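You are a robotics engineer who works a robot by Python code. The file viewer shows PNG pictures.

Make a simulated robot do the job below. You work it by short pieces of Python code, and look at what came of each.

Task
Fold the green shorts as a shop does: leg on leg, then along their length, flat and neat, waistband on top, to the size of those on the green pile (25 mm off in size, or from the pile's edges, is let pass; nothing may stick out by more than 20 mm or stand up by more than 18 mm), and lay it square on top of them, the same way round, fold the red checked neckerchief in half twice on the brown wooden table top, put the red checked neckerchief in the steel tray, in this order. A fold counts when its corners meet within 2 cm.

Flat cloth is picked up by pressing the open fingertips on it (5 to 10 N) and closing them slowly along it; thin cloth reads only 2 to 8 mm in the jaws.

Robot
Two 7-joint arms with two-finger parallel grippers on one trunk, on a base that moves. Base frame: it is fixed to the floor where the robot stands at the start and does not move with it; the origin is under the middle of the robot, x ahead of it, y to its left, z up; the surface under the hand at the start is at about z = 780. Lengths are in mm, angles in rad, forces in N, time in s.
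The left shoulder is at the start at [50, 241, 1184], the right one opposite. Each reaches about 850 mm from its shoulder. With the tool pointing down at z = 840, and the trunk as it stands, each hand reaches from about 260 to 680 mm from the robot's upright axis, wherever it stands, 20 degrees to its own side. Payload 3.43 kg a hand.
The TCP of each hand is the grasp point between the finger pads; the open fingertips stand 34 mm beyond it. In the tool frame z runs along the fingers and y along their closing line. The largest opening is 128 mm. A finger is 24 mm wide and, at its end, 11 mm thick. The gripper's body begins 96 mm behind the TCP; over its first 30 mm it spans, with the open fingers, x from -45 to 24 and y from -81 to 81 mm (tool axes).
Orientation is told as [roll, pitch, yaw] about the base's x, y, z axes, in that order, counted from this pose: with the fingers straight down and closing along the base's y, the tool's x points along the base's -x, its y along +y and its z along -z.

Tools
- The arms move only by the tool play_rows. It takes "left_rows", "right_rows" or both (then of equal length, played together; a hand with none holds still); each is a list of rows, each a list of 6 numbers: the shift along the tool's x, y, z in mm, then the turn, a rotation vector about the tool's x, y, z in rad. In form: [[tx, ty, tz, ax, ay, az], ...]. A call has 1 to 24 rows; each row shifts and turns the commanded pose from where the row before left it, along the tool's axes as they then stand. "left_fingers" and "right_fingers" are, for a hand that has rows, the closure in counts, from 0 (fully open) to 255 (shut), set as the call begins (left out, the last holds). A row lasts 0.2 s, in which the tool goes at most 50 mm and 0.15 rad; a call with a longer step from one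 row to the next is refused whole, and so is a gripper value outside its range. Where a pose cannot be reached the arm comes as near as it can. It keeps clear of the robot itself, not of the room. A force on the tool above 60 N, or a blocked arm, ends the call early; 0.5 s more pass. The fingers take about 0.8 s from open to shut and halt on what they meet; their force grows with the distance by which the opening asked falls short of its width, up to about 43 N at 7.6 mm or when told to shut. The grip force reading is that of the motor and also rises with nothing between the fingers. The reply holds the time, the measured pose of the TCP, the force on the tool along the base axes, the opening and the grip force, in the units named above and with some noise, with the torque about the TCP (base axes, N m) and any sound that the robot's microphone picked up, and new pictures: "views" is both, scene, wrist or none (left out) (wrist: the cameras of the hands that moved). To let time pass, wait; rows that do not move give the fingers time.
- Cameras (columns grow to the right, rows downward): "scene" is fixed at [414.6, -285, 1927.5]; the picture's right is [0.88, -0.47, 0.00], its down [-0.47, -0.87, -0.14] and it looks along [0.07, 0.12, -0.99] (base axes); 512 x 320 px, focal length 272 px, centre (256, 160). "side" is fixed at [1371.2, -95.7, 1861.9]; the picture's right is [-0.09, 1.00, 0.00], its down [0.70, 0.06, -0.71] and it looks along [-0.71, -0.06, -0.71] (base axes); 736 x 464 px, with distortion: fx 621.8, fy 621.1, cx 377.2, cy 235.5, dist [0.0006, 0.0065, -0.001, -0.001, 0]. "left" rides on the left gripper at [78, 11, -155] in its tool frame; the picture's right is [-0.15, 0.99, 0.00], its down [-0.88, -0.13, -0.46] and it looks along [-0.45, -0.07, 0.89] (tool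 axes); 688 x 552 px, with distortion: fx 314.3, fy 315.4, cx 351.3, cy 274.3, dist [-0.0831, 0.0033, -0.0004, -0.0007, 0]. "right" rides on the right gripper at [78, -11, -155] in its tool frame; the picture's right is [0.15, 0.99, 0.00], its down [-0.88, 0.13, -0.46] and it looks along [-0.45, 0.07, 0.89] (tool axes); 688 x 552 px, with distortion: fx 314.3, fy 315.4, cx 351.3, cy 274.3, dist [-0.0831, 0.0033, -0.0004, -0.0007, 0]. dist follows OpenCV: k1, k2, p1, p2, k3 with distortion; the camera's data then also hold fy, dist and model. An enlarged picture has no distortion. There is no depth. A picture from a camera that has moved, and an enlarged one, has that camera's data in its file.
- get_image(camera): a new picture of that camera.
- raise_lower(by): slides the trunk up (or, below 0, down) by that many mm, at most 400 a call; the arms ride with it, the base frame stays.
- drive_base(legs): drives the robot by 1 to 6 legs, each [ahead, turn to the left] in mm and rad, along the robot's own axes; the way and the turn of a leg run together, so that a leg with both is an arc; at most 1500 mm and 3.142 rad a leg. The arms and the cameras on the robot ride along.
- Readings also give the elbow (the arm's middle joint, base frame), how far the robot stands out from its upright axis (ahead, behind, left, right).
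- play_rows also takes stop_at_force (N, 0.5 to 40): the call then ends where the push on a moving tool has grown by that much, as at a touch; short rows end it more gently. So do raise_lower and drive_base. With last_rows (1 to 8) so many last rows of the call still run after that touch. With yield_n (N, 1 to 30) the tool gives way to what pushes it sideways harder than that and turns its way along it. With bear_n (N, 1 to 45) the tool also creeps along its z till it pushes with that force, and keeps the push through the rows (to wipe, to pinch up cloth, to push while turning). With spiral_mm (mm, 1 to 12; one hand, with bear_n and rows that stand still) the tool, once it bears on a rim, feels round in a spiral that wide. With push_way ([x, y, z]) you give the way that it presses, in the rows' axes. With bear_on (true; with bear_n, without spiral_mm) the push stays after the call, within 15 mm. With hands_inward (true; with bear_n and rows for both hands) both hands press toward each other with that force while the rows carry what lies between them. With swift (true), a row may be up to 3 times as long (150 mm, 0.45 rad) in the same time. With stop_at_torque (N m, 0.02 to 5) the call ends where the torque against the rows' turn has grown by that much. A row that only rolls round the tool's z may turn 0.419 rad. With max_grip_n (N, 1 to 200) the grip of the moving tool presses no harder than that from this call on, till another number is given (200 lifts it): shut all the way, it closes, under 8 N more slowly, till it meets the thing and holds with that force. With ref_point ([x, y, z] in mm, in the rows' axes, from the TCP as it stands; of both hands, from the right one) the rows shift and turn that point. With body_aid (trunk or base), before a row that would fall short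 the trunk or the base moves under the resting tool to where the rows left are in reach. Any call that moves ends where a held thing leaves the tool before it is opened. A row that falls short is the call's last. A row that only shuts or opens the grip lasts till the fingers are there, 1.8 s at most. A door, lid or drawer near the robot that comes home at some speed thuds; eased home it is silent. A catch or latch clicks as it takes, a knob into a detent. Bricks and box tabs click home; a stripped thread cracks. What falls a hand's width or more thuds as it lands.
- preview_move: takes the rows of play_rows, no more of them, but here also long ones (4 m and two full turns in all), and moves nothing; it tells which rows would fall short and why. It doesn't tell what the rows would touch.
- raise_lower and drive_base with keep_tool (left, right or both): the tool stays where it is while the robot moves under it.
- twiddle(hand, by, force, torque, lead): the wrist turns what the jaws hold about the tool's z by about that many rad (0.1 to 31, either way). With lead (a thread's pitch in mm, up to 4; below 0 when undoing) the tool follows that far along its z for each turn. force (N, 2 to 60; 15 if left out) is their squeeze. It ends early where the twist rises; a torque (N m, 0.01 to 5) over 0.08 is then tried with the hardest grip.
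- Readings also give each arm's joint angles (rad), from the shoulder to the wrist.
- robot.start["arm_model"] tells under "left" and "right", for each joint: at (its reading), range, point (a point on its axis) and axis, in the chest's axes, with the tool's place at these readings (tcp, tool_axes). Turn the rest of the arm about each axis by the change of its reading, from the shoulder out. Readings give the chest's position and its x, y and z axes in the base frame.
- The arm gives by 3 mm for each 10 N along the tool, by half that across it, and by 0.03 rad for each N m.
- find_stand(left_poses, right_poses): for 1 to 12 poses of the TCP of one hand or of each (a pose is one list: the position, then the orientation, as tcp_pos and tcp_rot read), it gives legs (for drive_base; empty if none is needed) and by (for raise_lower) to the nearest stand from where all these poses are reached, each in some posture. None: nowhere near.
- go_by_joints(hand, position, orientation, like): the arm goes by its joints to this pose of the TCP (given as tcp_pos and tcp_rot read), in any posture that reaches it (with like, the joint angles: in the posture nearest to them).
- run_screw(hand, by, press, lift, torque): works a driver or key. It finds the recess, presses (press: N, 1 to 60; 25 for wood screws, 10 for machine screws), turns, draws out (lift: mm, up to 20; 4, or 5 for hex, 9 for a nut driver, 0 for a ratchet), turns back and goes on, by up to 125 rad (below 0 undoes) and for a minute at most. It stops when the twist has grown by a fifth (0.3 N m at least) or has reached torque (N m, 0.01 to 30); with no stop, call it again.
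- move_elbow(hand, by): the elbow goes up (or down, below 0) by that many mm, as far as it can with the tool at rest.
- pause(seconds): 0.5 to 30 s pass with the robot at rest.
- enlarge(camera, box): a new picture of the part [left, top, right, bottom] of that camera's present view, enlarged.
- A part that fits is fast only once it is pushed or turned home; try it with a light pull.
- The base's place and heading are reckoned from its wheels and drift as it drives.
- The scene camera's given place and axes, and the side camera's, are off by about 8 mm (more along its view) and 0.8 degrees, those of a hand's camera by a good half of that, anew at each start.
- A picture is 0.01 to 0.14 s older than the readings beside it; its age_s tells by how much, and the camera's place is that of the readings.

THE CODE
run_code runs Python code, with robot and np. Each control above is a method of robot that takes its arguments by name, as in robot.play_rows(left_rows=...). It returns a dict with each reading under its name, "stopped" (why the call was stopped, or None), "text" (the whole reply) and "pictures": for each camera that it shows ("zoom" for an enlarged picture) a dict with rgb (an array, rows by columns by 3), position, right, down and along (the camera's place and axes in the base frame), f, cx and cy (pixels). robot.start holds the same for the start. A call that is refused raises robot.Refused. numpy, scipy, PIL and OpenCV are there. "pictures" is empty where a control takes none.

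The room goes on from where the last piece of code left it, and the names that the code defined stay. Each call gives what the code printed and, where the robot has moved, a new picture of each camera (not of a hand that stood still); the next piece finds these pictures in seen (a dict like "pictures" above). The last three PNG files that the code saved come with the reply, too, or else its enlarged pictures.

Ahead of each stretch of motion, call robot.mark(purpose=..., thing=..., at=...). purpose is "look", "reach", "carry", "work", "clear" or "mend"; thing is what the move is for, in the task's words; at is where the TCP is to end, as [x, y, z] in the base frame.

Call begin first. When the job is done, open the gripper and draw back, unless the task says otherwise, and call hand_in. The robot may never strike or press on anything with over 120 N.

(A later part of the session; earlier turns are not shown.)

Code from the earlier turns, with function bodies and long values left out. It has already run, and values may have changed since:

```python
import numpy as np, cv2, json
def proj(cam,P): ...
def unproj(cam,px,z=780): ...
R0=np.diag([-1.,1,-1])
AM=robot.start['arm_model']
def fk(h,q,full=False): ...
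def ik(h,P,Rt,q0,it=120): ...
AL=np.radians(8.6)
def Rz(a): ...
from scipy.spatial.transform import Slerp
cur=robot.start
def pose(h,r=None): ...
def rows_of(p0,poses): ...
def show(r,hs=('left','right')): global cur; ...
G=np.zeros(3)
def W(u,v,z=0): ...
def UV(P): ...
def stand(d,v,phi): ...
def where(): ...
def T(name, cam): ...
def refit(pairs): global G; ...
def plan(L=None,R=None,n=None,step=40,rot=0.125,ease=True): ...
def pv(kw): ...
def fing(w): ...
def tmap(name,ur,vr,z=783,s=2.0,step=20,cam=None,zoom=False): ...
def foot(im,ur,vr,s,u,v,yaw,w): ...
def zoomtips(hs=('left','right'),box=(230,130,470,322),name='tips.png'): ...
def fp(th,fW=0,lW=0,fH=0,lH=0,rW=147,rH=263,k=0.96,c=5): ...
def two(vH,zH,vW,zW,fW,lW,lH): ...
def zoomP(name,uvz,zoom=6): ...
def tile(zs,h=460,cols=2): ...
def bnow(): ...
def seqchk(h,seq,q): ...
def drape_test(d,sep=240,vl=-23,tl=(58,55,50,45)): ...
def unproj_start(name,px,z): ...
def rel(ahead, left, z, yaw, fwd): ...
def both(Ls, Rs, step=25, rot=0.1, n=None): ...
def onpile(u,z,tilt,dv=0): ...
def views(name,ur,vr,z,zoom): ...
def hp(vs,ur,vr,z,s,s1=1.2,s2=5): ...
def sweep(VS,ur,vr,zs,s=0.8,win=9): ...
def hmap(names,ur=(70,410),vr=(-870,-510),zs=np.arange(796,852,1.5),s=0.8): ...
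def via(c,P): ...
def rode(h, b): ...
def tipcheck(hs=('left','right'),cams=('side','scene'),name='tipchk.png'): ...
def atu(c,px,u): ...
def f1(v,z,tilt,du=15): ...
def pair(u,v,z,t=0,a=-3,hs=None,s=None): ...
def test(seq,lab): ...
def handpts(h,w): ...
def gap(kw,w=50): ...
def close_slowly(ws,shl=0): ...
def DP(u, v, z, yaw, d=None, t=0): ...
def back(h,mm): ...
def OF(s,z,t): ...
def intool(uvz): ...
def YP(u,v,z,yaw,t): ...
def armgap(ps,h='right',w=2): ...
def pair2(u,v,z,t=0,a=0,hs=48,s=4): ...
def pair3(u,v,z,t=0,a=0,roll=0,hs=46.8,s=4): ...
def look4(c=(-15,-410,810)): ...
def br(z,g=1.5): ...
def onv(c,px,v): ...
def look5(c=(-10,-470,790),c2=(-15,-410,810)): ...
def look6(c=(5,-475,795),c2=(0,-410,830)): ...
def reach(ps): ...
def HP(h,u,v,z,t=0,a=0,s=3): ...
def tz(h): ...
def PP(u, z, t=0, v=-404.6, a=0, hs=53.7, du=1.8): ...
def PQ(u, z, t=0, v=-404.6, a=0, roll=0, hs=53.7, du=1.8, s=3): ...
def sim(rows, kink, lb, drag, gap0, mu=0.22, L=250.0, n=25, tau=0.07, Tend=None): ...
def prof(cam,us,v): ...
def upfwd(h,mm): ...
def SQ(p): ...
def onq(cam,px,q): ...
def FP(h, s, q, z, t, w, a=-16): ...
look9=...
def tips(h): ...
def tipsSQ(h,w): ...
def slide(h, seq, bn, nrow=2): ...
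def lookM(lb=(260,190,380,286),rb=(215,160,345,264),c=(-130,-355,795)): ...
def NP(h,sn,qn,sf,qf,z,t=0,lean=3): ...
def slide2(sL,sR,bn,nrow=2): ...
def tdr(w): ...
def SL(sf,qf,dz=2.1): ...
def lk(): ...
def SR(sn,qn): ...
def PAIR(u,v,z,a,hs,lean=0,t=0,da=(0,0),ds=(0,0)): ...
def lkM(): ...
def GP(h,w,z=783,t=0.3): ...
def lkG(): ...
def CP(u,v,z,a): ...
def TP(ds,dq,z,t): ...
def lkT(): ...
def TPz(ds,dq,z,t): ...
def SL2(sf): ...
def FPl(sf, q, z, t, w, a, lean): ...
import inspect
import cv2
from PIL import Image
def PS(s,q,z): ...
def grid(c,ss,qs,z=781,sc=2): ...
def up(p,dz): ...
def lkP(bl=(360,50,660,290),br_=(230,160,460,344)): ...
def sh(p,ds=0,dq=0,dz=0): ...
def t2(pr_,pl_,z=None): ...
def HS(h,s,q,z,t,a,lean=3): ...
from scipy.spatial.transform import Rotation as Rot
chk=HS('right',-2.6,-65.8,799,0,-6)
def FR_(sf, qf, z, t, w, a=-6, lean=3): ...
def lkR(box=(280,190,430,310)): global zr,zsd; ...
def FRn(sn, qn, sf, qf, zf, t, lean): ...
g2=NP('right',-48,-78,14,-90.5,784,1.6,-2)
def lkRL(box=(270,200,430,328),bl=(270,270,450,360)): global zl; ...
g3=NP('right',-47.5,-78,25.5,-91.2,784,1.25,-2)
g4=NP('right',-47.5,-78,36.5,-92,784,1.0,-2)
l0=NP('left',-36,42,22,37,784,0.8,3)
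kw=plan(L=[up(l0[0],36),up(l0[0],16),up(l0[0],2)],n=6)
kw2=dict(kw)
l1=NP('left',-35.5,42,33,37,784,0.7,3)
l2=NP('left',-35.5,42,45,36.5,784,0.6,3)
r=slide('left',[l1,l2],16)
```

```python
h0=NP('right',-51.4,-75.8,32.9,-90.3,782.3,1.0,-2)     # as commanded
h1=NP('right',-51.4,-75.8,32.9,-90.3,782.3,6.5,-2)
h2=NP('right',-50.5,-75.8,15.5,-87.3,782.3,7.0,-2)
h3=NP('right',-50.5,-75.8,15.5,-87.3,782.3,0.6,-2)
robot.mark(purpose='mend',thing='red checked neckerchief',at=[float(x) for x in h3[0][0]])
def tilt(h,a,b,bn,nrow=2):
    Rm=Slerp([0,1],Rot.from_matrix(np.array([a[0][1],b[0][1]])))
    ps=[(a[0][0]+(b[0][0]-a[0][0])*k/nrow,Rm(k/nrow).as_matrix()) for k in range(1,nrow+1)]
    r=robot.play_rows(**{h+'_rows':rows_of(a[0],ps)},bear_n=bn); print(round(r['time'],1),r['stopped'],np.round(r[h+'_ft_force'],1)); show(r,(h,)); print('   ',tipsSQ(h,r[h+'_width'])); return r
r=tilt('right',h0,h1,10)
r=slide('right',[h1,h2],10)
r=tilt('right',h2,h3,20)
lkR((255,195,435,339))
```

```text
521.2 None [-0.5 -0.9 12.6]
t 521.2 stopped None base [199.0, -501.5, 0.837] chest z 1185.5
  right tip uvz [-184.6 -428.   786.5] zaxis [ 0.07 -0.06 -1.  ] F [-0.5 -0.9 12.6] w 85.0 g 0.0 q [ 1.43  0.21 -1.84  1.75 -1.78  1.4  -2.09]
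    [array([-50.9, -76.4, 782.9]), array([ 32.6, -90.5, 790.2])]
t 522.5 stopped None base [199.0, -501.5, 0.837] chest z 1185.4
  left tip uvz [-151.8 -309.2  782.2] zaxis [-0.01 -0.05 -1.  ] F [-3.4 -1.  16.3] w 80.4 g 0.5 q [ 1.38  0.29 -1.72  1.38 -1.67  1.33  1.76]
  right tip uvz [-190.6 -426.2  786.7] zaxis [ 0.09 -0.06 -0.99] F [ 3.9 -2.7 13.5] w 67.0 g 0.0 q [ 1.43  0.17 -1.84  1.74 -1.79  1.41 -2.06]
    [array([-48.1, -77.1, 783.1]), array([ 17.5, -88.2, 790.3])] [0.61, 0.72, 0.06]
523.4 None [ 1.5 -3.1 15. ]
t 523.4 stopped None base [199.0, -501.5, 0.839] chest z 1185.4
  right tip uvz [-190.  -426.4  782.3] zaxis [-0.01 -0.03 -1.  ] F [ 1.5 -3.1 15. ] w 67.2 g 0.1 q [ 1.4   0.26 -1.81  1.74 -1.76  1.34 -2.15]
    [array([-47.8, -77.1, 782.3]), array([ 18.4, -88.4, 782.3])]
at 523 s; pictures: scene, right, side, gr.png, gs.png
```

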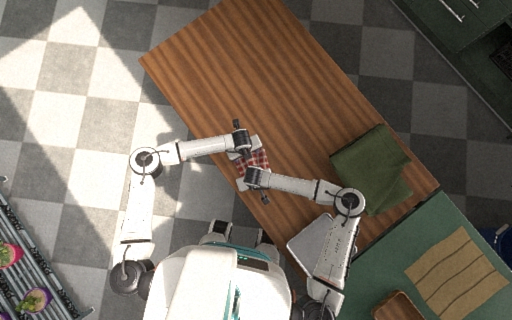

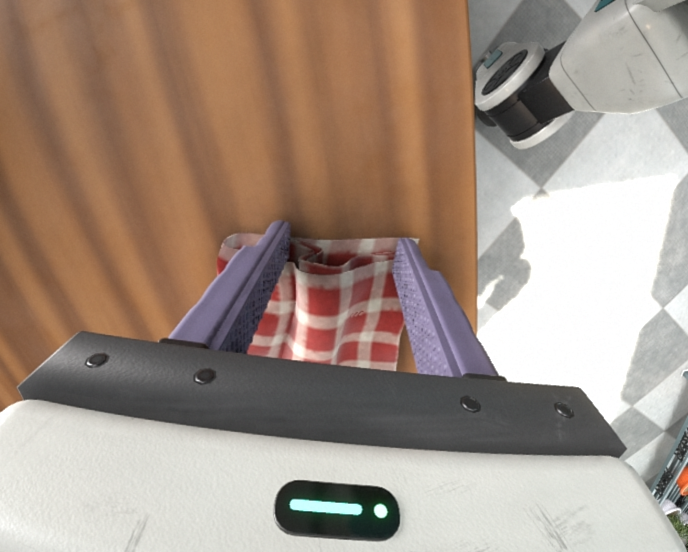

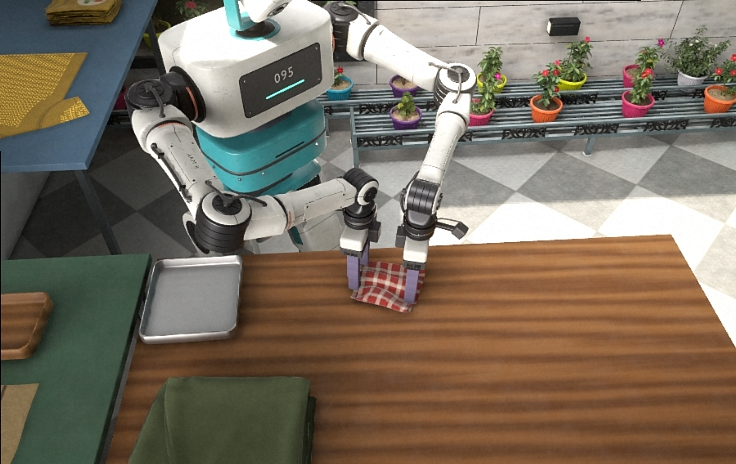

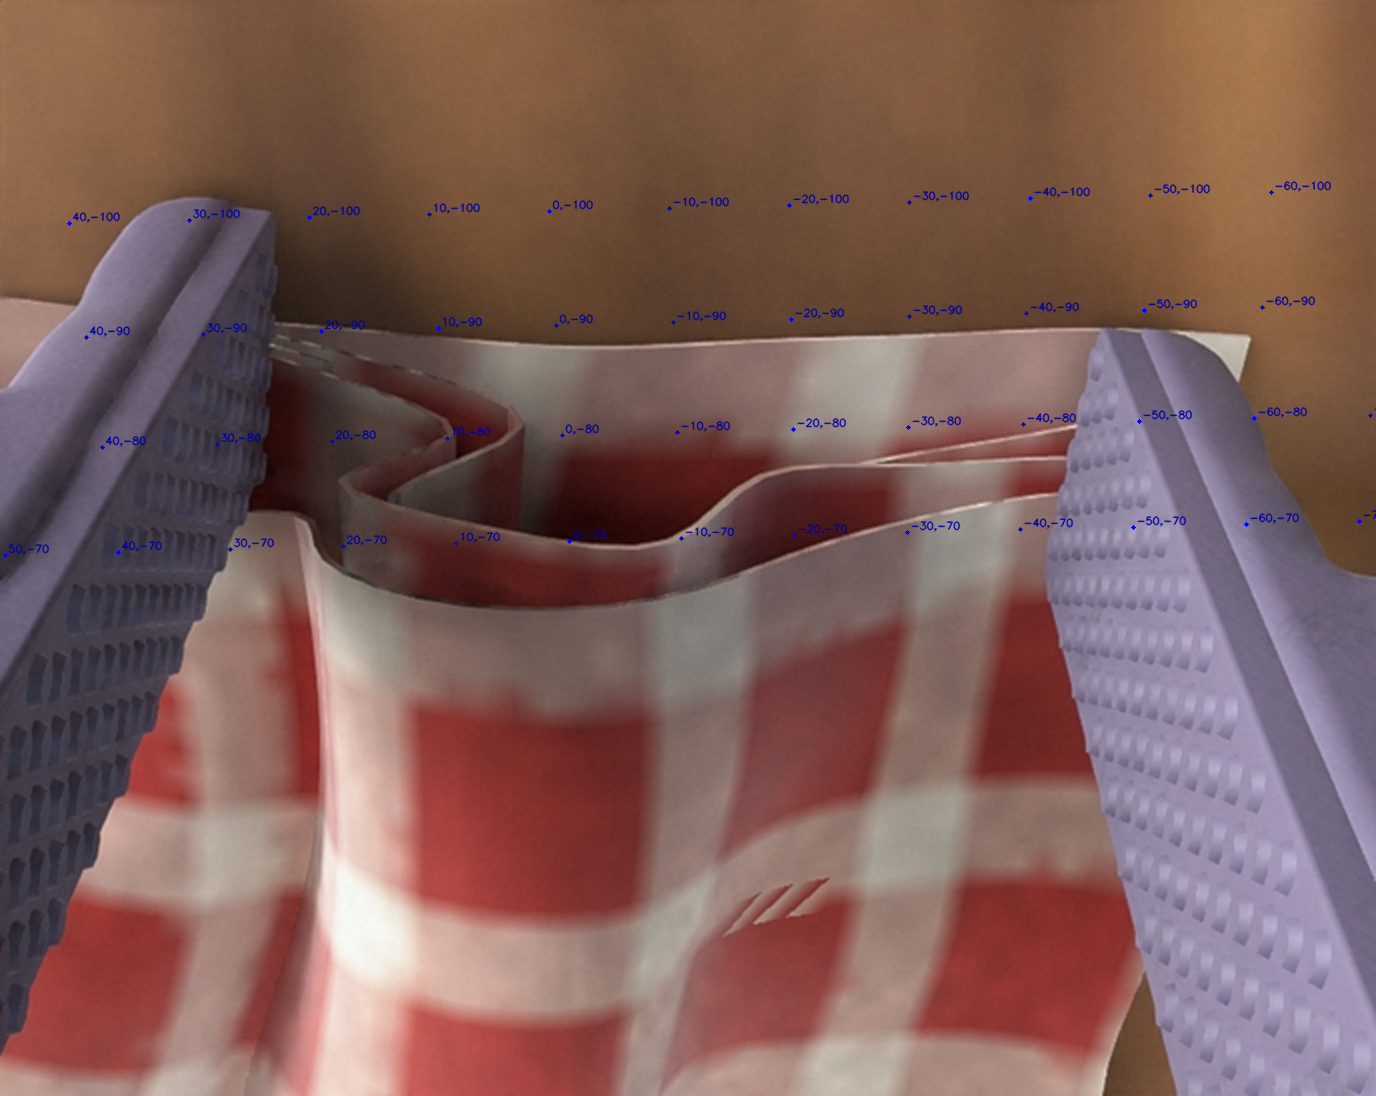

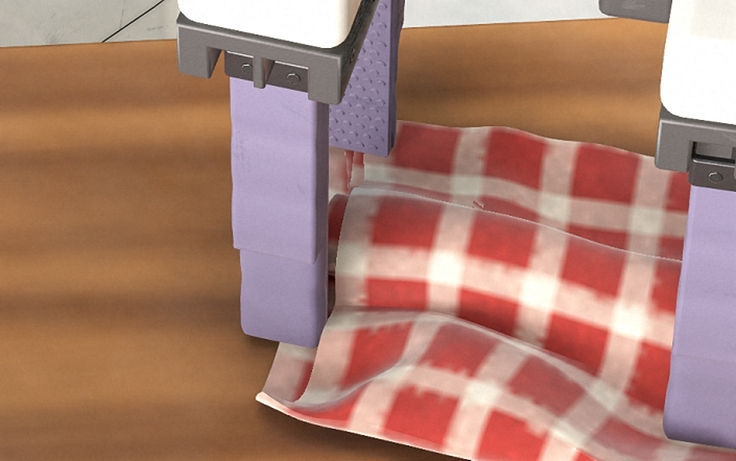

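```python
h4=NP('right',-50.5,-75.8,25.5,-88.3,782.3,0.5,-2)
h5=NP('right',-50.5,-75.8,35.5,-89.3,782.3,0.45,-2)
robot.mark(purpose='mend',thing='red checked neckerchief',at=[float(x) for x in h5[0][0]])
r=slide('right',[h3,h4,h5],20)
lkR((255,195,435,339))
```

```text
t 524.1 stopped None base [198.9, -501.5, 0.839] chest z 1185.5
  left tip uvz [-152.  -309.2  782.3] zaxis [-0.01 -0.05 -1.  ] F [-2.  -1.2 15.8] w 80.4 g 0.6 q [ 1.37  0.29 -1.72  1.38 -1.67  1.33  1.76]
  right tip uvz [-188.2 -426.3  782.1] zaxis [-0.01 -0.02 -1.  ] F [-3.  -1.4 19. ] w 76.8 g 0.1 q [ 1.4   0.27 -1.81  1.75 -1.76  1.33 -2.16]
    [array([-50.9, -76.2, 782.2]), array([ 24.9, -88.5, 782. ])] [0.24, 0.2, -0.07]
t 525.1 stopped None base [199.0, -501.5, 0.837] chest z 1185.5
  left tip uvz [-152.  -309.2  782.3] zaxis [-0.01 -0.05 -1.  ] F [-1.9 -1.2 15.7] w 80.4 g 0.4 q [ 1.37  0.29 -1.72  1.38 -1.67  1.33  1.76]
  right tip uvz [-183.5 -427.4  782.1] zaxis [-0.01 -0.03 -1.  ] F [-4.4 -1.  21.2] w 86.4 g 0.0 q [ 1.41  0.27 -1.81  1.74 -1.76  1.33 -2.19]
    [array([-50.8, -76.3, 782.3]), array([ 34.6, -89.2, 781.9])] [0.21, 0.03, 0.04]
at 525 s; pictures: scene, right, side, gr.png, gs.png
```

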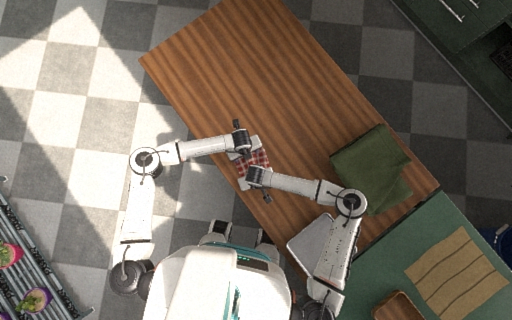

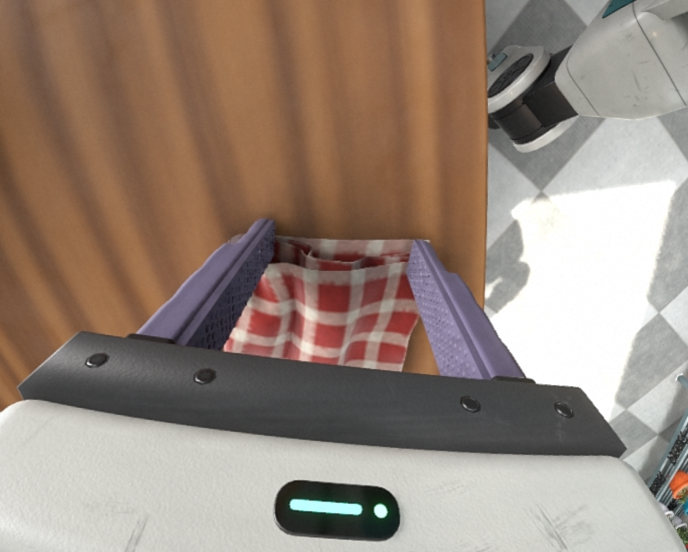

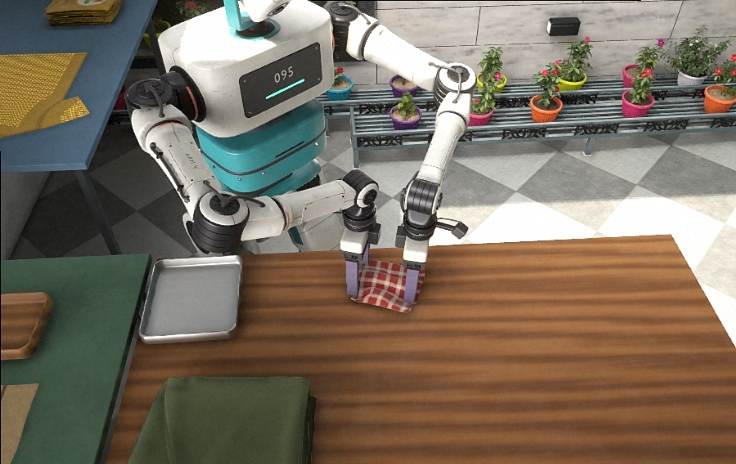

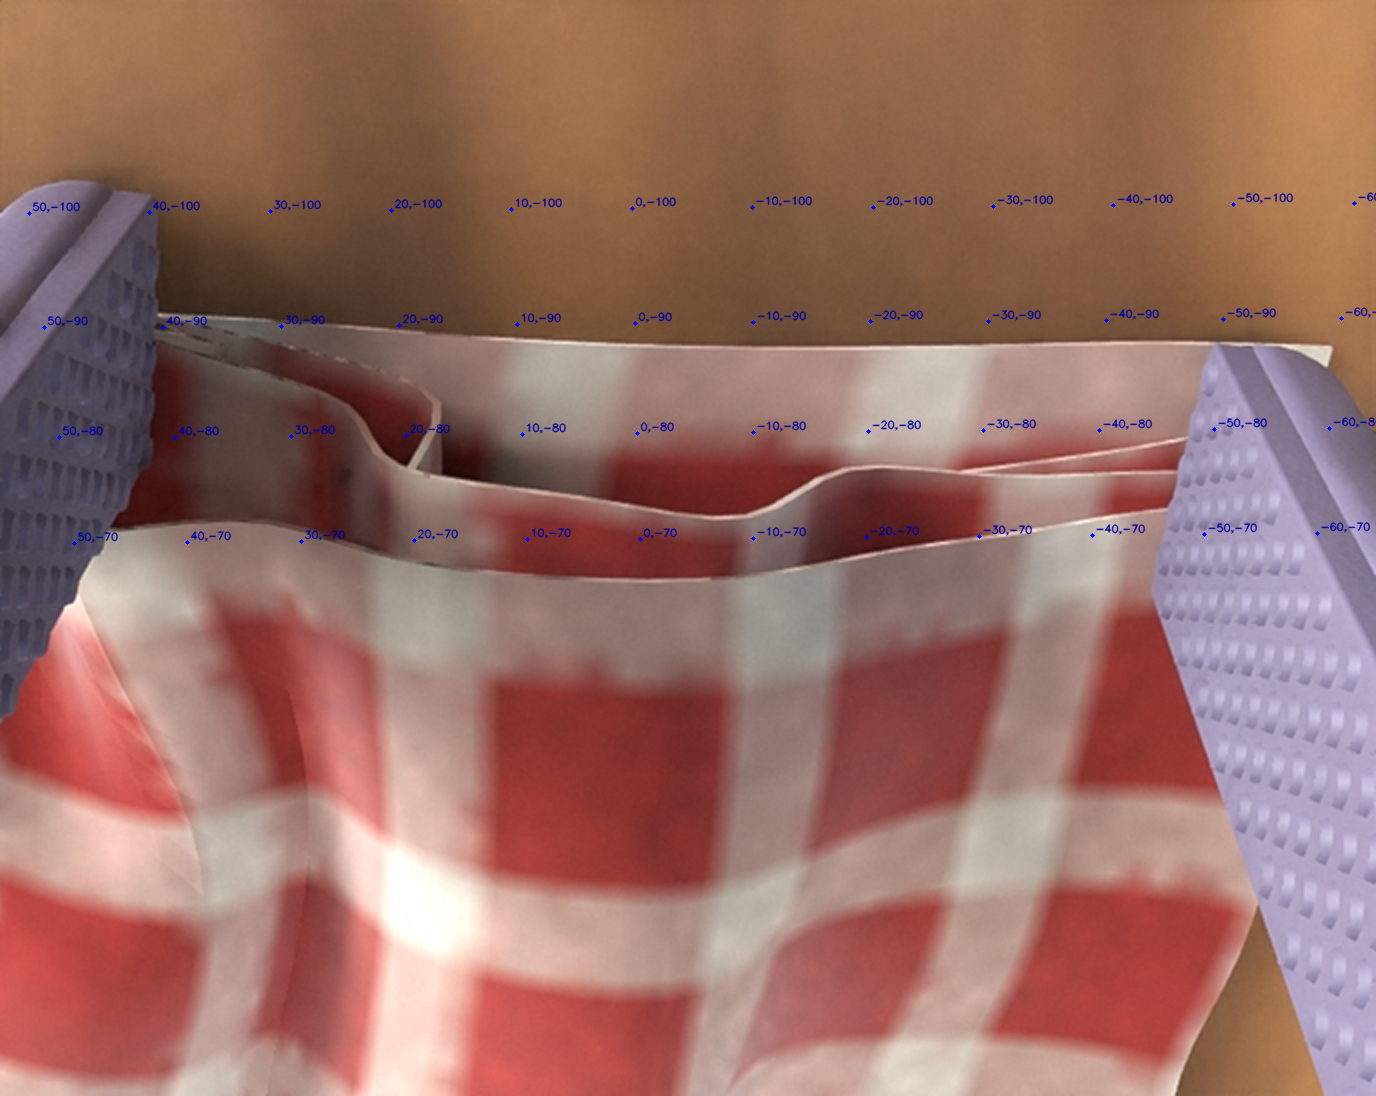

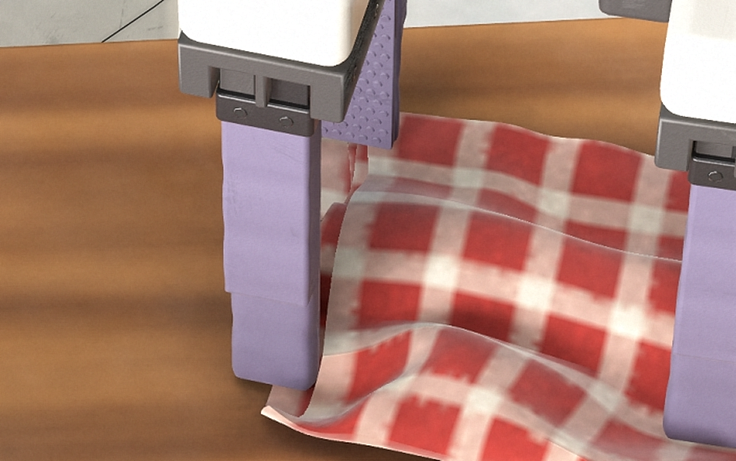

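```python
h6=NP('right',-50.5,-75.8,43,-89.3,782.3,0.45,-2)
h7=NP('right',-50.5,-75.8,43,-89.3,782.3,2.6,-2)
h8=NP('right',-50.5,-75.8,55,-88,782.3,2.2,-2)
h9=NP('right',-50.5,-75.8,67,-86,782.3,2.0,-2)
robot.mark(purpose='mend',thing='red checked neckerchief',at=[float(x) for x in h9[0][0]])
r=slide('right',[h5,h6],20)
r=tilt('right',h6,h7,12)
r=slide('right',[h7,h8,h9],12)
zs=look9((225,170,475,370),(230,170,480,370),c=(-140,-360,795),zm=5)
```

```text
t 526.1 stopped None base [199.0, -501.5, 0.837] chest z 1185.4
  left tip uvz [-151.9 -309.3  782.3] zaxis [-0.01 -0.05 -1.  ] F [-2.1 -0.9 15.6] w 80.4 g 0.8 q [ 1.37  0.29 -1.72  1.38 -1.67  1.33  1.76]
  right tip uvz [-179.4 -428.   782.1] zaxis [-0.01 -0.02 -1.  ] F [-4.  -0.4 19.6] w 94.2 g 0.1 q [ 1.41  0.28 -1.82  1.74 -1.76  1.33 -2.2 ]
    [array([-50.7, -76.1, 782.2]), array([ 42.6, -89.1, 782. ])] [0.19, -0.01, 0.07]
527.0 None [-0.5 -2.8 11.7]
t 527.0 stopped None base [199.0, -501.5, 0.837] chest z 1185.3
  right tip uvz [-179.1 -428.1  783.3] zaxis [ 0.01 -0.03 -1.  ] F [-0.5 -2.8 11.7] w 94.4 g 0.4 q [ 1.42  0.27 -1.82  1.74 -1.76  1.35 -2.19]
    [array([-50.4, -76.2, 782.3]), array([ 43.1, -89.1, 784.3])]
t 528.0 stopped None base [199.0, -501.5, 0.837] chest z 1185.4
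  left tip uvz [-151.8 -309.3  782.3] zaxis [-0.01 -0.05 -1.  ] F [-2.8 -1.5 16.1] w 80.4 g 0.4 q [ 1.38  0.29 -1.72  1.38 -1.67  1.33  1.76]
  right tip uvz [-173.  -428.4  783.1] zaxis [ 0.01 -0.03 -1.  ] F [-0.5  0.3 11.5] w 106.8 g 1.0 q [ 1.42  0.28 -1.82  1.74 -1.76  1.34 -2.23]
    [array([-50.7, -76. , 782.3]), array([ 55.4, -88. , 784. ])] [0.35, 0.81, -0.05]
t 528.9 stopped None base [199.0, -501.5, 0.839] chest z 1185.4
  left tip uvz [-151.8 -309.3  782.3] zaxis [-0.01 -0.05 -1.  ] F [-2.5 -1.4 15.9] w 80.4 g 0.4 q [ 1.38  0.29 -1.72  1.38 -1.67  1.33  1.76]
  right tip uvz [-167.2 -428.8  782.7] zaxis [ 0.   -0.02 -1.  ] F [-0.5  0.2 10.3] w 117.0 g 0.0 q [ 1.42  0.3  -1.82  1.74 -1.75  1.33 -2.28]
    [array([-50.2, -76.5, 782.3]), array([ 66.4, -86.5, 783.1])] [0.33, 1.03, -0.06]
at 529 s; pictures: scene, right, side, now.png
```

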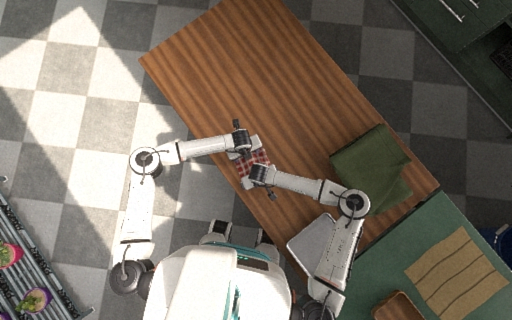

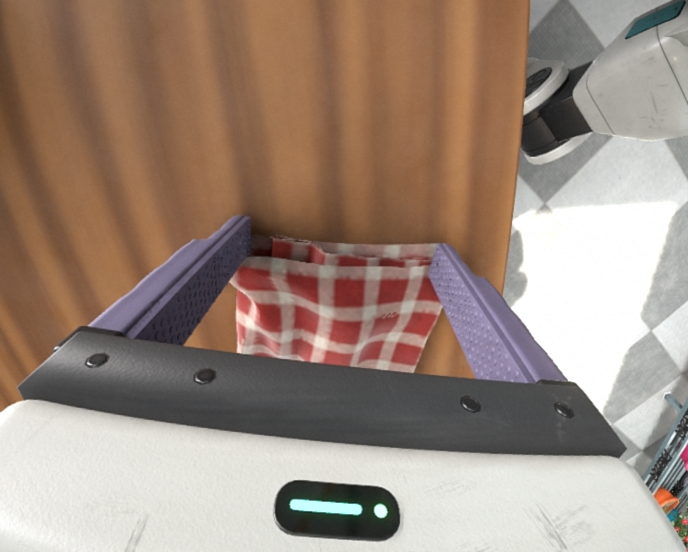

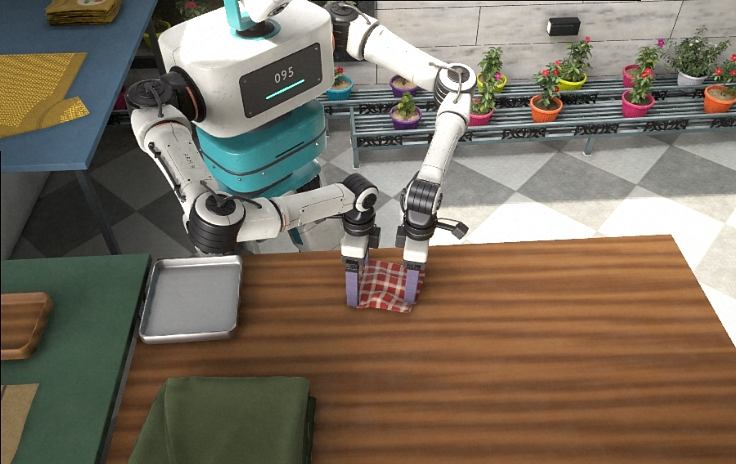

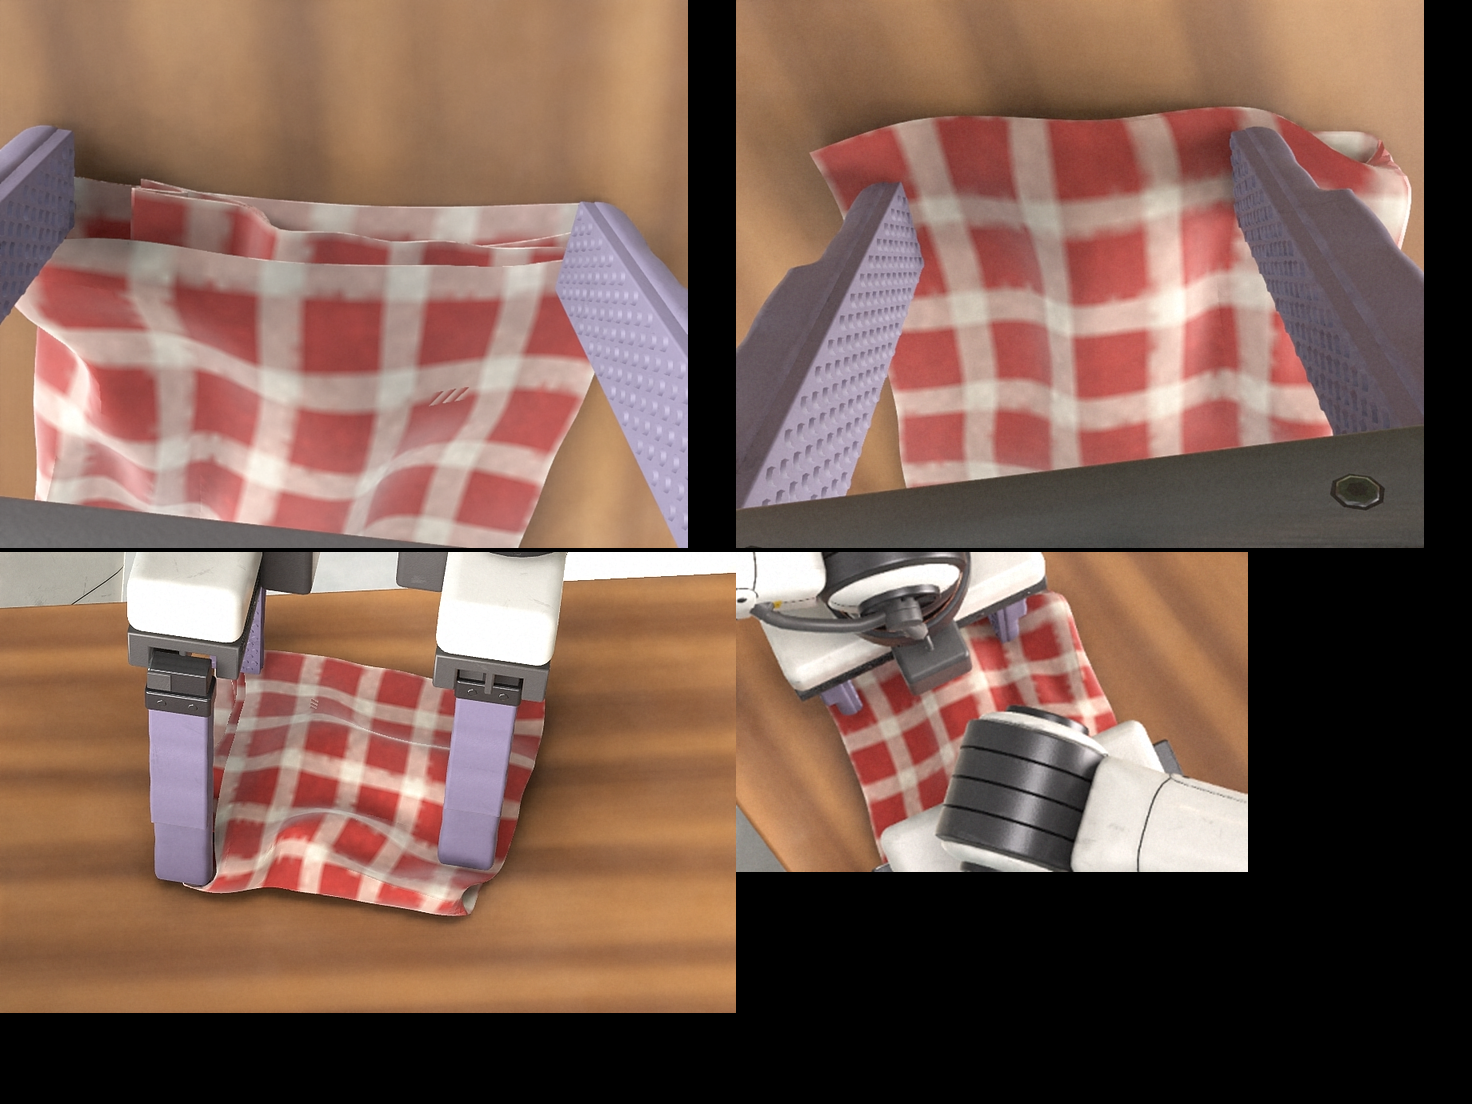

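```python
print(where(), UV(np.array([0,0,0.])), G, AL)
```

```text
[ 209.15 -658.24   40.57] [-617.01 -135.06    0.  ] [34.25 -6.85 -0.02] 0.15009831567151233
at 529 s; pictures: none, as the robot has not moved
```

```python
sc=robot.get_image(camera='scene')['pictures']['scene']; sd=robot.get_image(camera='side')['pictures']['side']
def fgrid(c,sc_=2.5):
    im=cv2.resize(c['rgb'],None,fx=sc_,fy=sc_,interpolation=cv2.INTER_CUBIC).copy()
    for u in range(-1400,-100,200):
        for v in range(-1400,600,200):
            p=np.array(proj(c,W(u,v,0))).ravel()*sc_
            if 0<=p[0]<im.shape[1] and 0<=p[1]<im.shape[0]:
                cv2.circle(im,(int(p[0]),int(p[1])),3,(255,0,0),-1)
                cv2.putText(im,f'{u},{v}',(int(p[0])+3,int(p[1])-3),cv2.FONT_HERSHEY_SIMPLEX,0.4,(200,0,0),1,cv2.LINE_AA)
    return im
Image.fromarray(fgrid(sc)).save('f1.png'); Image.fromarray(fgrid(sd,2)).save('f2.png')
```

```text
at 529 s; pictures: f1.png, f2.png
```

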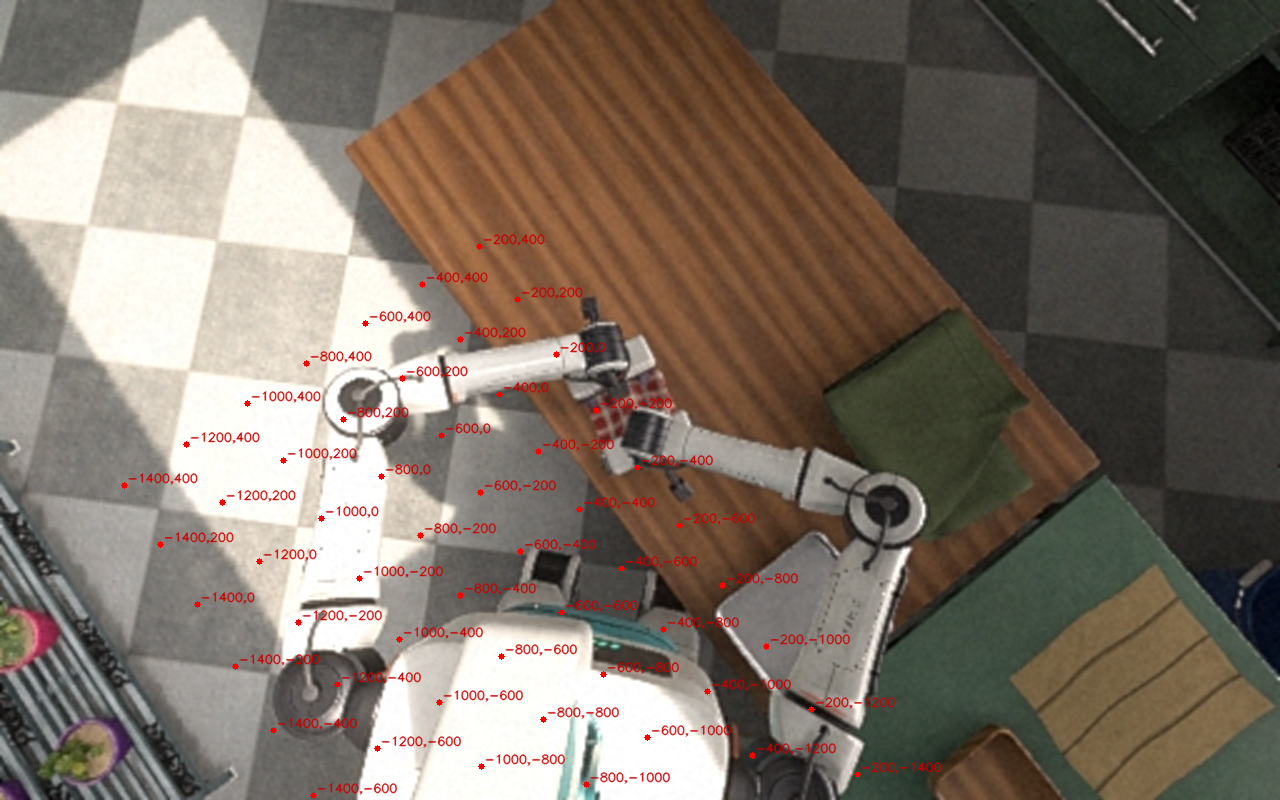

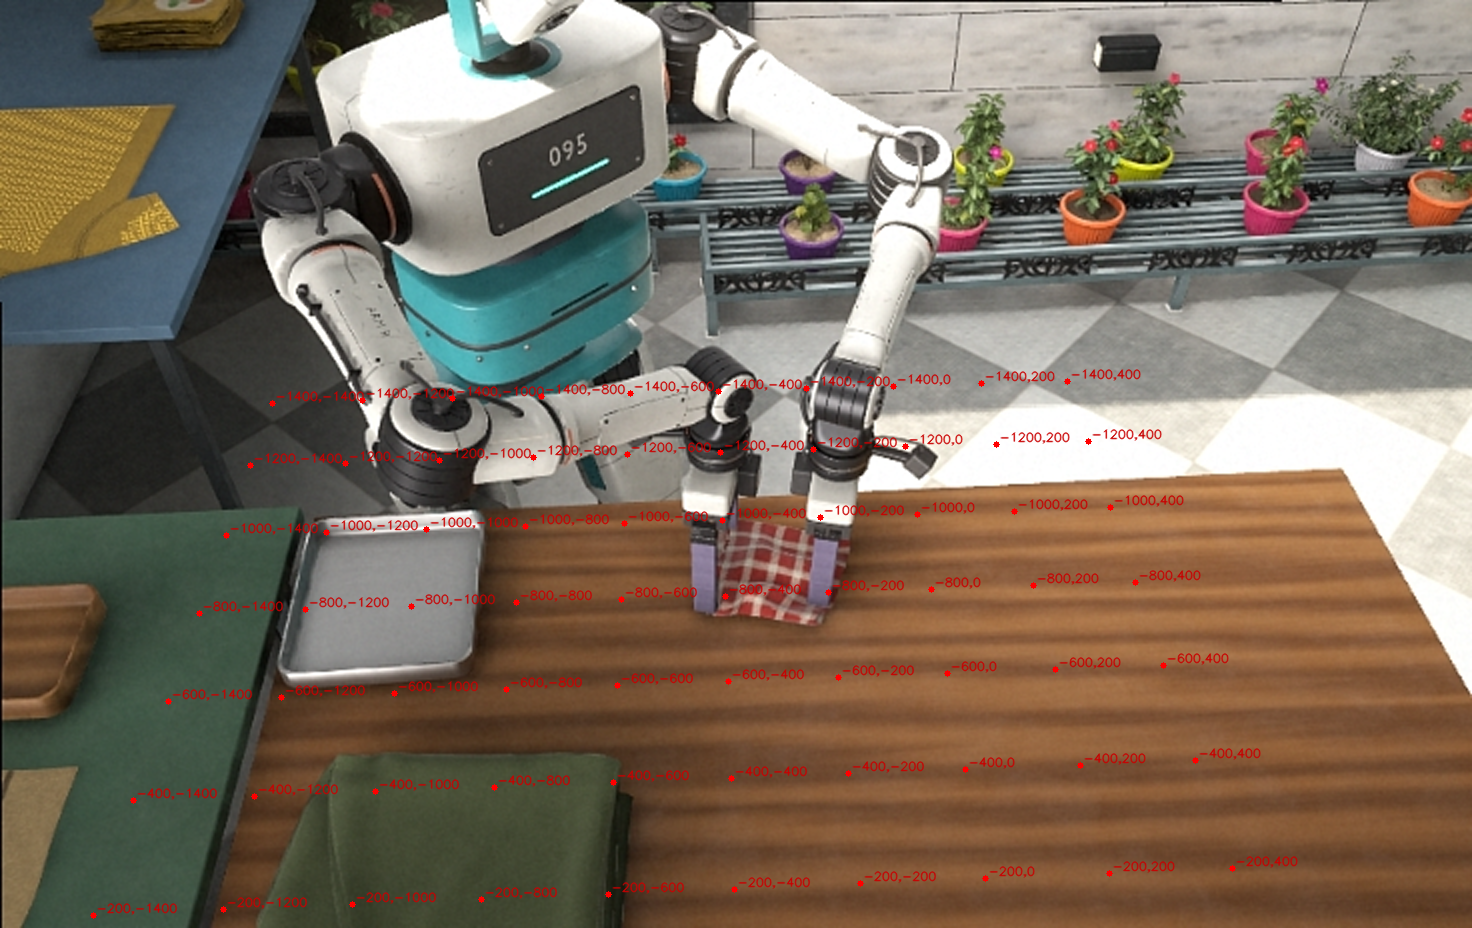

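```python
S_=T('side',sd)
for px,z in [((89,165),780),((152,0),780),((0,168),780),((118,255),0),((355,168),0),((151,254),780)]:
    print(px,z,np.round(unproj(S_,px,z)))
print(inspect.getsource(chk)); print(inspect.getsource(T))
print(robot.start['arm_model']['right'].keys() if hasattr(robot.start['arm_model']['right'],'keys') else type(robot.start['arm_model']['right']))
print(robot.start['arm_model'])
```

```text
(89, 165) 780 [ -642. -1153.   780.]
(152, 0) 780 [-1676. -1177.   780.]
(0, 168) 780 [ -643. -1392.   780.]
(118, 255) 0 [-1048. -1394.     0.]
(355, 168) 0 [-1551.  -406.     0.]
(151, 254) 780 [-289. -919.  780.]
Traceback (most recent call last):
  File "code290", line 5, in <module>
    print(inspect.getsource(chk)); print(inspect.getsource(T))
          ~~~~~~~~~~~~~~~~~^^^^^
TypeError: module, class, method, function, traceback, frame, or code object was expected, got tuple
at 529 s; pictures: none, as the robot has not moved
```

```python
def armchk(h,b,ps,q0,cz=1185.4):
    B=Rz(b[2]); P=B.T@(ps[0]-np.array([b[0]+3*np.cos(b[2]),b[1]+3*np.sin(b[2]),cz])); Rt=B.T@ps[1]
    q,e,pts=ik(h,P,Rt,q0)
    lo,hi=np.array(AM[h]['range']).T; m=np.minimum(q-lo,hi-q)
    seg=np.vstack([np.linspace(pts[3],pts[5],8),np.linspace(pts[5],P,5)])
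    d=np.linalg.norm(np.maximum(0,np.maximum(np.array([-130,-180,-700])-seg,seg-np.array([140,180,150]))),axis=1).min()
    return q,e,m.min(),d,pts
def leg_end(legs,b=None):
    x,y,hd=b if b is not None else cur['robot x, y, heading']
    for L,th in legs:
        ch=L*(np.sinc(th/2/np.pi)); x+=ch*np.cos(hd+th/2); y+=ch*np.sin(hd+th/2); hd+=th
    return (x,y,hd)
def path(h,vg=-385):
    return [HP(h,-270,vg-3,860,30,-13,0),HP(h,-282,vg,778,50,-13,0),HP(h,-240,vg-30,930,50,-10,0),HP(h,-170,-600,930,50,-5,0),HP(h,-125,-820,900,50,0.8,0),HP(h,-190,-820,790,50,0.8,0),HP(h,-170,-830,860,20,0,0)]
def evalb(h,b,vg=-385,verbose=False):
    q=np.array(cur[h+'_joint angles']); out=[]
    for ps in path(h,vg):
        q,e,m,d,pts=armchk(h,b,ps,q); out.append((e,m,d))
        if verbose: print(np.round(q,2),round(e,1),round(m,2),round(d),pts[3].round())
    o=np.array(out); return o[:,0].max(),o[:,1].min(),o[:,2].min()
res=[]
for h in('left','right'):
    for d in(380,450,520):
        for v in(-760,-680,-600,-520):
            for phi in(-25,-10,5,20,35):
                e,m,dd=evalb(h,stand(d,v,phi))
                if e<1 and dd>80: res.append((h,d,v,phi,round(m,2),round(dd)))
for x in res: print(x)
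```

```text
code8:30: RuntimeWarning: divide by zero encountered in scalar divide
  dq*=min(1,0.25/np.abs(dq).max()); q=np.clip(q+dq,lo,hi)
at 529 s; pictures: none, as the robot has not moved
```

```python
import warnings; warnings.filterwarnings('ignore')
for h,st in [('right',(500,-620,25)),('right',(450,-600,35)),('left',(500,-680,-10)),('left',(450,-760,10))]:
    print(h,st); evalb(h,stand(*st),verbose=True)
for h in('left','right'):
    b=cur['robot x, y, heading']; q,e,m,d,pts=armchk(h,b,pose(h),cur[h+'_joint angles']); print(h,np.round(q,2),e,m,d)
```

```text
right (500, -620, 25)
[ 1.6  -0.1  -1.92  1.25 -1.91  1.49 -2.63] 0.1 0.3 217 [ 357. -192.    1.]
[ 1.35 -0.36 -2.2   1.03 -2.19  1.54 -2.39] 0.0 0.04 185 [ 325. -116.  -73.]
[ 1.73 -0.1  -2.02  1.46 -2.07  1.64 -2.48] 0.0 0.3 214 [ 354. -193.   41.]
[ 1.9   0.53 -2.23  2.05 -2.33  1.46 -2.49] 0.2 0.33 218 [ 315. -383.   77.]
[ 2.04  1.4  -2.53  2.19 -2.82  1.06 -2.96] 7.4 0.04 253 [ 113. -545.   14.]
[ 1.77  1.24 -2.53  2.16 -2.82  1.08 -2.76] 39.4 0.04 224 [ 163. -530.    6.]
[ 2.06  1.19 -2.53  2.11 -2.28  1.11 -2.96] 59.0 0.04 265 [ 168. -525.   44.]
right (450, -600, 35)
[ 1.64  0.14 -1.94  1.65 -1.9   1.59 -2.32] 0.0 0.42 230 [ 359. -266.   14.]
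[ 1.42 -0.19 -2.21  1.4  -2.12  1.69 -2.09] 0.1 0.22 206 [ 346. -168.  -57.]
[ 1.79  0.08 -2.05  1.81 -1.99  1.78 -2.2 ] 0.2 0.22 215 [ 355. -248.   57.]
[ 1.99  0.72 -2.38  2.38 -2.35  1.64 -2.26] 0.3 0.13 154 [ 277. -436.   85.]
[ 0.89  1.93 -1.47  2.43 -2.82  0.96 -2.96] 13.9 0.04 241 [ -20. -538.   59.]
[ 1.26  1.77 -2.03  2.36 -2.82  1.04 -2.96] 61.3 0.04 222 [   4. -548.    5.]
[-0.23  2.34 -0.68  2.26 -2.17  0.34 -2.96] 0.1 0.04 286 [ 112. -473.  197.]
left (500, -680, -10)
[ 1.4   1.55 -1.74  2.21 -2.17  0.91  2.39] 0.0 0.3 264 [ 75. 551.  -8.]
[-0.65  0.87  0.11  2.14 -2.82  0.6   2.14] 0.0 0.04 224 [ -53.  480. -170.]
[-0.32  1.12  0.17  2.39 -2.55  1.08  2.33] 0.0 0.13 218 [  27.  522. -131.]
[ 0.9   0.72 -1.09  2.08 -2.82  1.51  2.77] 0.1 0.04 206 [ 248.  432. -144.]
[ 1.19 -0.03 -1.38  1.21 -2.82  1.46  2.96] 7.9 0.04 201 [ 339.  211. -110.]
[ 1.03 -0.04 -1.45  1.2  -2.82  1.41  2.96] 41.9 0.04 179 [ 317.  209. -156.]
[ 1.24 -0.16 -1.18  0.88 -2.42  1.52  2.68] 0.0 0.24 199 [339. 173. -93.]
left (450, -760, 10)
[ 1.39  1.25 -1.67  2.   -1.98  0.87  2.05] 0.3 0.51 281 [163. 530. -23.]
[ 0.34  1.28 -0.99  1.96 -2.82  0.36  2.44] 0.3 0.04 257 [ 95. 533. -96.]
[ 0.74  1.3  -0.95  2.19 -2.37  0.79  2.28] 0.2 0.32 245 [126. 535. -65.]
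[ 0.89  0.54 -1.09  2.03 -2.78  1.38  2.53] 0.2 0.08 195 [ 270.  385. -165.]
[ 1.19 -0.18 -1.51  1.32 -2.82  1.4   2.96] 0.0 0.04 190 [ 330.  167. -112.]
[ 1.03 -0.15 -1.62  1.34 -2.82  1.35  2.96] 34.4 0.04 170 [ 310.  176. -157.]
[ 1.23 -0.32 -1.32  0.98 -2.34  1.49  2.62] 0.0 0.09 184 [324. 127. -92.]
left [ 1.38  0.29 -1.72  1.39 -1.67  1.33  1.76] 0.006471445340766972 0.6757794814827613 244.41381599249945
right [ 1.42  0.3  -1.82  1.74 -1.76  1.33 -2.28] 0.0033313003197910545 0.6797028135890195 226.36520523854864
at 529 s; pictures: none, as the robot has not moved
```

```python
def chestpose(h,x,y,z,t,a):
    # tilted hand told in chest axes
    sg=1 if h=='left' else -1
    R=Rz(np.radians(a))@Rot.from_euler('y',-np.radians(t)).as_matrix()@Rz(np.radians(-90*sg))@R0
    return np.array([x,y,z-1185.4])-34*R[:,2],R
def best(h,P,Rt):
    lo,hi=np.array(AM[h]['range']).T
    q=np.array(cur[h+'_joint angles']); q,e,pts=ik(h,P,Rt,q,60)
    mid=(lo+hi)/2
    for k in range(12):
        m=np.minimum(q-lo,hi-q); g=np.sign(mid-q)*np.exp(-m/0.2)
        p,R,pts,axs=fk(h,q,True); J=np.vstack([np.cross(axs,p-pts).T,200*axs.T]); nv=np.linalg.svd(J)[2][-1]
        st=np.clip(nv@g,-0.12,0.12)
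        q2,e2,_=ik(h,P,Rt,q+nv*st,15)
        if e2<max(e,1): q,e=q2,e2
    return q,e,np.minimum(q-lo,hi-q).min()
h='right'
for a in(-60,-40,-20,0,20):
    print('right a',a)
    for x in(420,520,620):
        print('  x',x,[ (lambda o:('%.2f'%o[2] if o[1]<1 else ' -- '))(best(h,*chestpose(h,x,y,782,47,a))) for y in(150,0,-150,-300,-450)])
```

```text
right a -60
  x 420 [' -- ', ' -- ', '0.27', '0.28', '0.19']
  x 520 [' -- ', ' -- ', '0.33', '0.41', '0.34']
  x 620 [' -- ', ' -- ', '0.27', '0.49', '0.39']
right a -40
  x 420 [' -- ', '0.10', '0.28', '0.18', ' -- ']
  x 520 [' -- ', '0.14', '0.40', '0.27', '0.07']
  x 620 [' -- ', ' -- ', '0.46', '0.39', '0.29']
right a -20
  x 420 [' -- ', '0.22', '0.20', ' -- ', ' -- ']
  x 520 [' -- ', '0.29', '0.25', ' -- ', ' -- ']
  x 620 [' -- ', '0.25', '0.34', '0.15', '0.07']
right a 0
  x 420 ['0.04', '0.23', ' -- ', ' -- ', ' -- ']
  x 520 ['0.05', '0.24', ' -- ', ' -- ', ' -- ']
  x 620 [' -- ', '0.30', '0.11', ' -- ', ' -- ']
right a 20
  x 420 ['0.14', ' -- ', ' -- ', ' -- ', ' -- ']
  x 520 ['0.18', ' -- ', ' -- ', ' -- ', ' -- ']
  x 620 ['0.06', '0.13', ' -- ', ' -- ', ' -- ']
at 529 s; pictures: none, as the robot has not moved
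```

```python
def bestb(h,b,ps,cz=1185.4):
    B=Rz(b[2]); P=B.T@(ps[0]-np.array([b[0]+3*np.cos(b[2]),b[1]+3*np.sin(b[2]),cz])); return best(h,P,B.T@ps[1])
def fm(o): return '%.2f'%o[2] if o[1]<1 else ' -- '
for d,v in [(480,-450),(480,-520),(530,-450),(530,-520),(480,-600)]:
    print('stand',d,v)
    for phi in(-45,-35,-25,-15):
        b=stand(d,v,phi)
        print('  phi',phi,'grip',[fm(bestb('left',b,HP('left',-282,vg,778,47,17,0))) for vg in(-380,-440)],'lift',fm(bestb('left',b,HP('left',-250,-440,925,47,17,0))),'tray',[fm(bestb('left',b,HP('left',u,-815,z,47,17,0))) for u,z in((-125,900),(-190,790))],'vert',fm(bestb('left',b,HP('left',-140,-800,783,0,0,0))))
```

```text
stand 480 -450
  phi -45 grip [' -- ', ' -- '] lift  --  tray [' -- ', ' -- '] vert  -- 
  phi -35 grip [' -- ', ' -- '] lift  --  tray [' -- ', ' -- '] vert  -- 
  phi -25 grip [' -- ', ' -- '] lift  --  tray [' -- ', ' -- '] vert  -- 
  phi -15 grip [' -- ', ' -- '] lift  --  tray [' -- ', ' -- '] vert  -- 
stand 480 -520
  phi -45 grip [' -- ', ' -- '] lift  --  tray [' -- ', ' -- '] vert 0.33
  phi -35 grip [' -- ', ' -- '] lift  --  tray [' -- ', ' -- '] vert  -- 
  phi -25 grip [' -- ', ' -- '] lift  --  tray [' -- ', ' -- '] vert  -- 
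  phi -15 grip [' -- ', ' -- '] lift  --  tray [' -- ', ' -- '] vert  -- 
stand 530 -450
  phi -45 grip [' -- ', ' -- '] lift  --  tray [' -- ', ' -- '] vert  -- 
  phi -35 grip [' -- ', ' -- '] lift  --  tray [' -- ', ' -- '] vert  -- 
  phi -25 grip [' -- ', ' -- '] lift  --  tray [' -- ', ' -- '] vert  -- 
  phi -15 grip [' -- ', ' -- '] lift  --  tray [' -- ', ' -- '] vert  -- 
stand 530 -520
  phi -45 grip [' -- ', ' -- '] lift  --  tray [' -- ', ' -- '] vert  -- 
  phi -35 grip [' -- ', ' -- '] lift  --  tray [' -- ', ' -- '] vert  -- 
  phi -25 grip [' -- ', ' -- '] lift  --  tray [' -- ', ' -- '] vert  -- 
  phi -15 grip [' -- ', ' -- '] lift  --  tray [' -- ', ' -- '] vert  -- 
stand 480 -600
  phi -45 grip [' -- ', ' -- '] lift  --  tray [' -- ', ' -- '] vert 0.18
  phi -35 grip [' -- ', ' -- '] lift  --  tray [' -- ', ' -- '] vert 0.34
  phi -25 grip [' -- ', ' -- '] lift  --  tray [' -- ', ' -- '] vert  -- 
  phi -15 grip [' -- ', ' -- '] lift  --  tray [' -- ', ' -- '] vert  --
at 529 s; pictures: none, as the robot has not moved
```

```python
FL_=np.diag([-1.,-1,1])
def flip(ps): return (ps[0],ps[1]@FL_)
def best(h,P,Rt,q0=None):
    lo,hi=np.array(AM[h]['range']).T; mid=(lo+hi)/2; out=None
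    for j7 in((-1.5,1.5) if q0 is None else (q0[6],)):
        q=np.array(cur[h+'_joint angles'] if q0 is None else q0,float); q[6]=j7
        q,e,pts=ik(h,P,Rt,q,60)
        for k in range(10):
            m=np.minimum(q-lo,hi-q); g=np.sign(mid-q)*np.exp(-m/0.2)
            p,R,pts,axs=fk(h,q,True); J=np.vstack([np.cross(axs,p-pts).T,200*axs.T]); nv=np.linalg.svd(J)[2][-1]
            q2,e2,_=ik(h,P,Rt,q+nv*np.clip(nv@g,-0.12,0.12),15)
            if e2<max(e,1): q,e=q2,e2
        o=(q,e,np.minimum(q-lo,hi-q).min())
        if out is None or (o[1]<1 and (out[1]>=1 or o[2]>out[2])): out=o
    return out
h='right'
for a in(-10,15,40,65):
    print('right flipped a',a)
    for x in(330,420,520,620):
        print('  x',x,[fm(best(h,*flip(chestpose(h,x,y,782,47,a)))) for y in(300,150,0,-150,-300,-450)])
```

```text
right flipped a -10
  x 330 [' -- ', ' -- ', '0.14', '0.04', ' -- ', ' -- ']
  x 420 [' -- ', ' -- ', '0.29', '0.06', ' -- ', ' -- ']
  x 520 [' -- ', ' -- ', '0.31', '0.10', ' -- ', '0.13']
  x 620 [' -- ', ' -- ', '0.35', '0.19', '0.04', '0.18']
right flipped a 15
  x 330 [' -- ', '0.05', '0.06', ' -- ', ' -- ', '0.26']
  x 420 [' -- ', '0.15', '0.04', ' -- ', '0.28', '0.13']
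  x 520 [' -- ', '0.21', '0.04', ' -- ', '0.23', '0.76']
  x 620 [' -- ', '0.18', '0.14', '0.07', '0.37', '0.94']
right flipped a 40
  x 330 [' -- ', '0.04', ' -- ', '0.11', '0.28', '0.40']
  x 420 ['0.04', ' -- ', ' -- ', '0.28', '0.50', '0.28']
  x 520 [' -- ', '0.10', '0.12', '0.42', '0.72', '0.22']
  x 620 [' -- ', '0.40', '0.43', '0.87', '0.58', '0.11']
right flipped a 65
  x 330 ['0.08', ' -- ', '0.27', '0.29', ' -- ', ' -- ']
  x 420 ['0.24', '0.29', '0.50', '0.55', '0.18', ' -- ']
  x 520 ['0.13', '0.64', '0.89', '0.50', '0.14', ' -- ']
  x 620 [' -- ', '0.43', '0.67', '0.31', ' -- ', ' -- ']
at 529 s; pictures: none, as the robot has not moved
```

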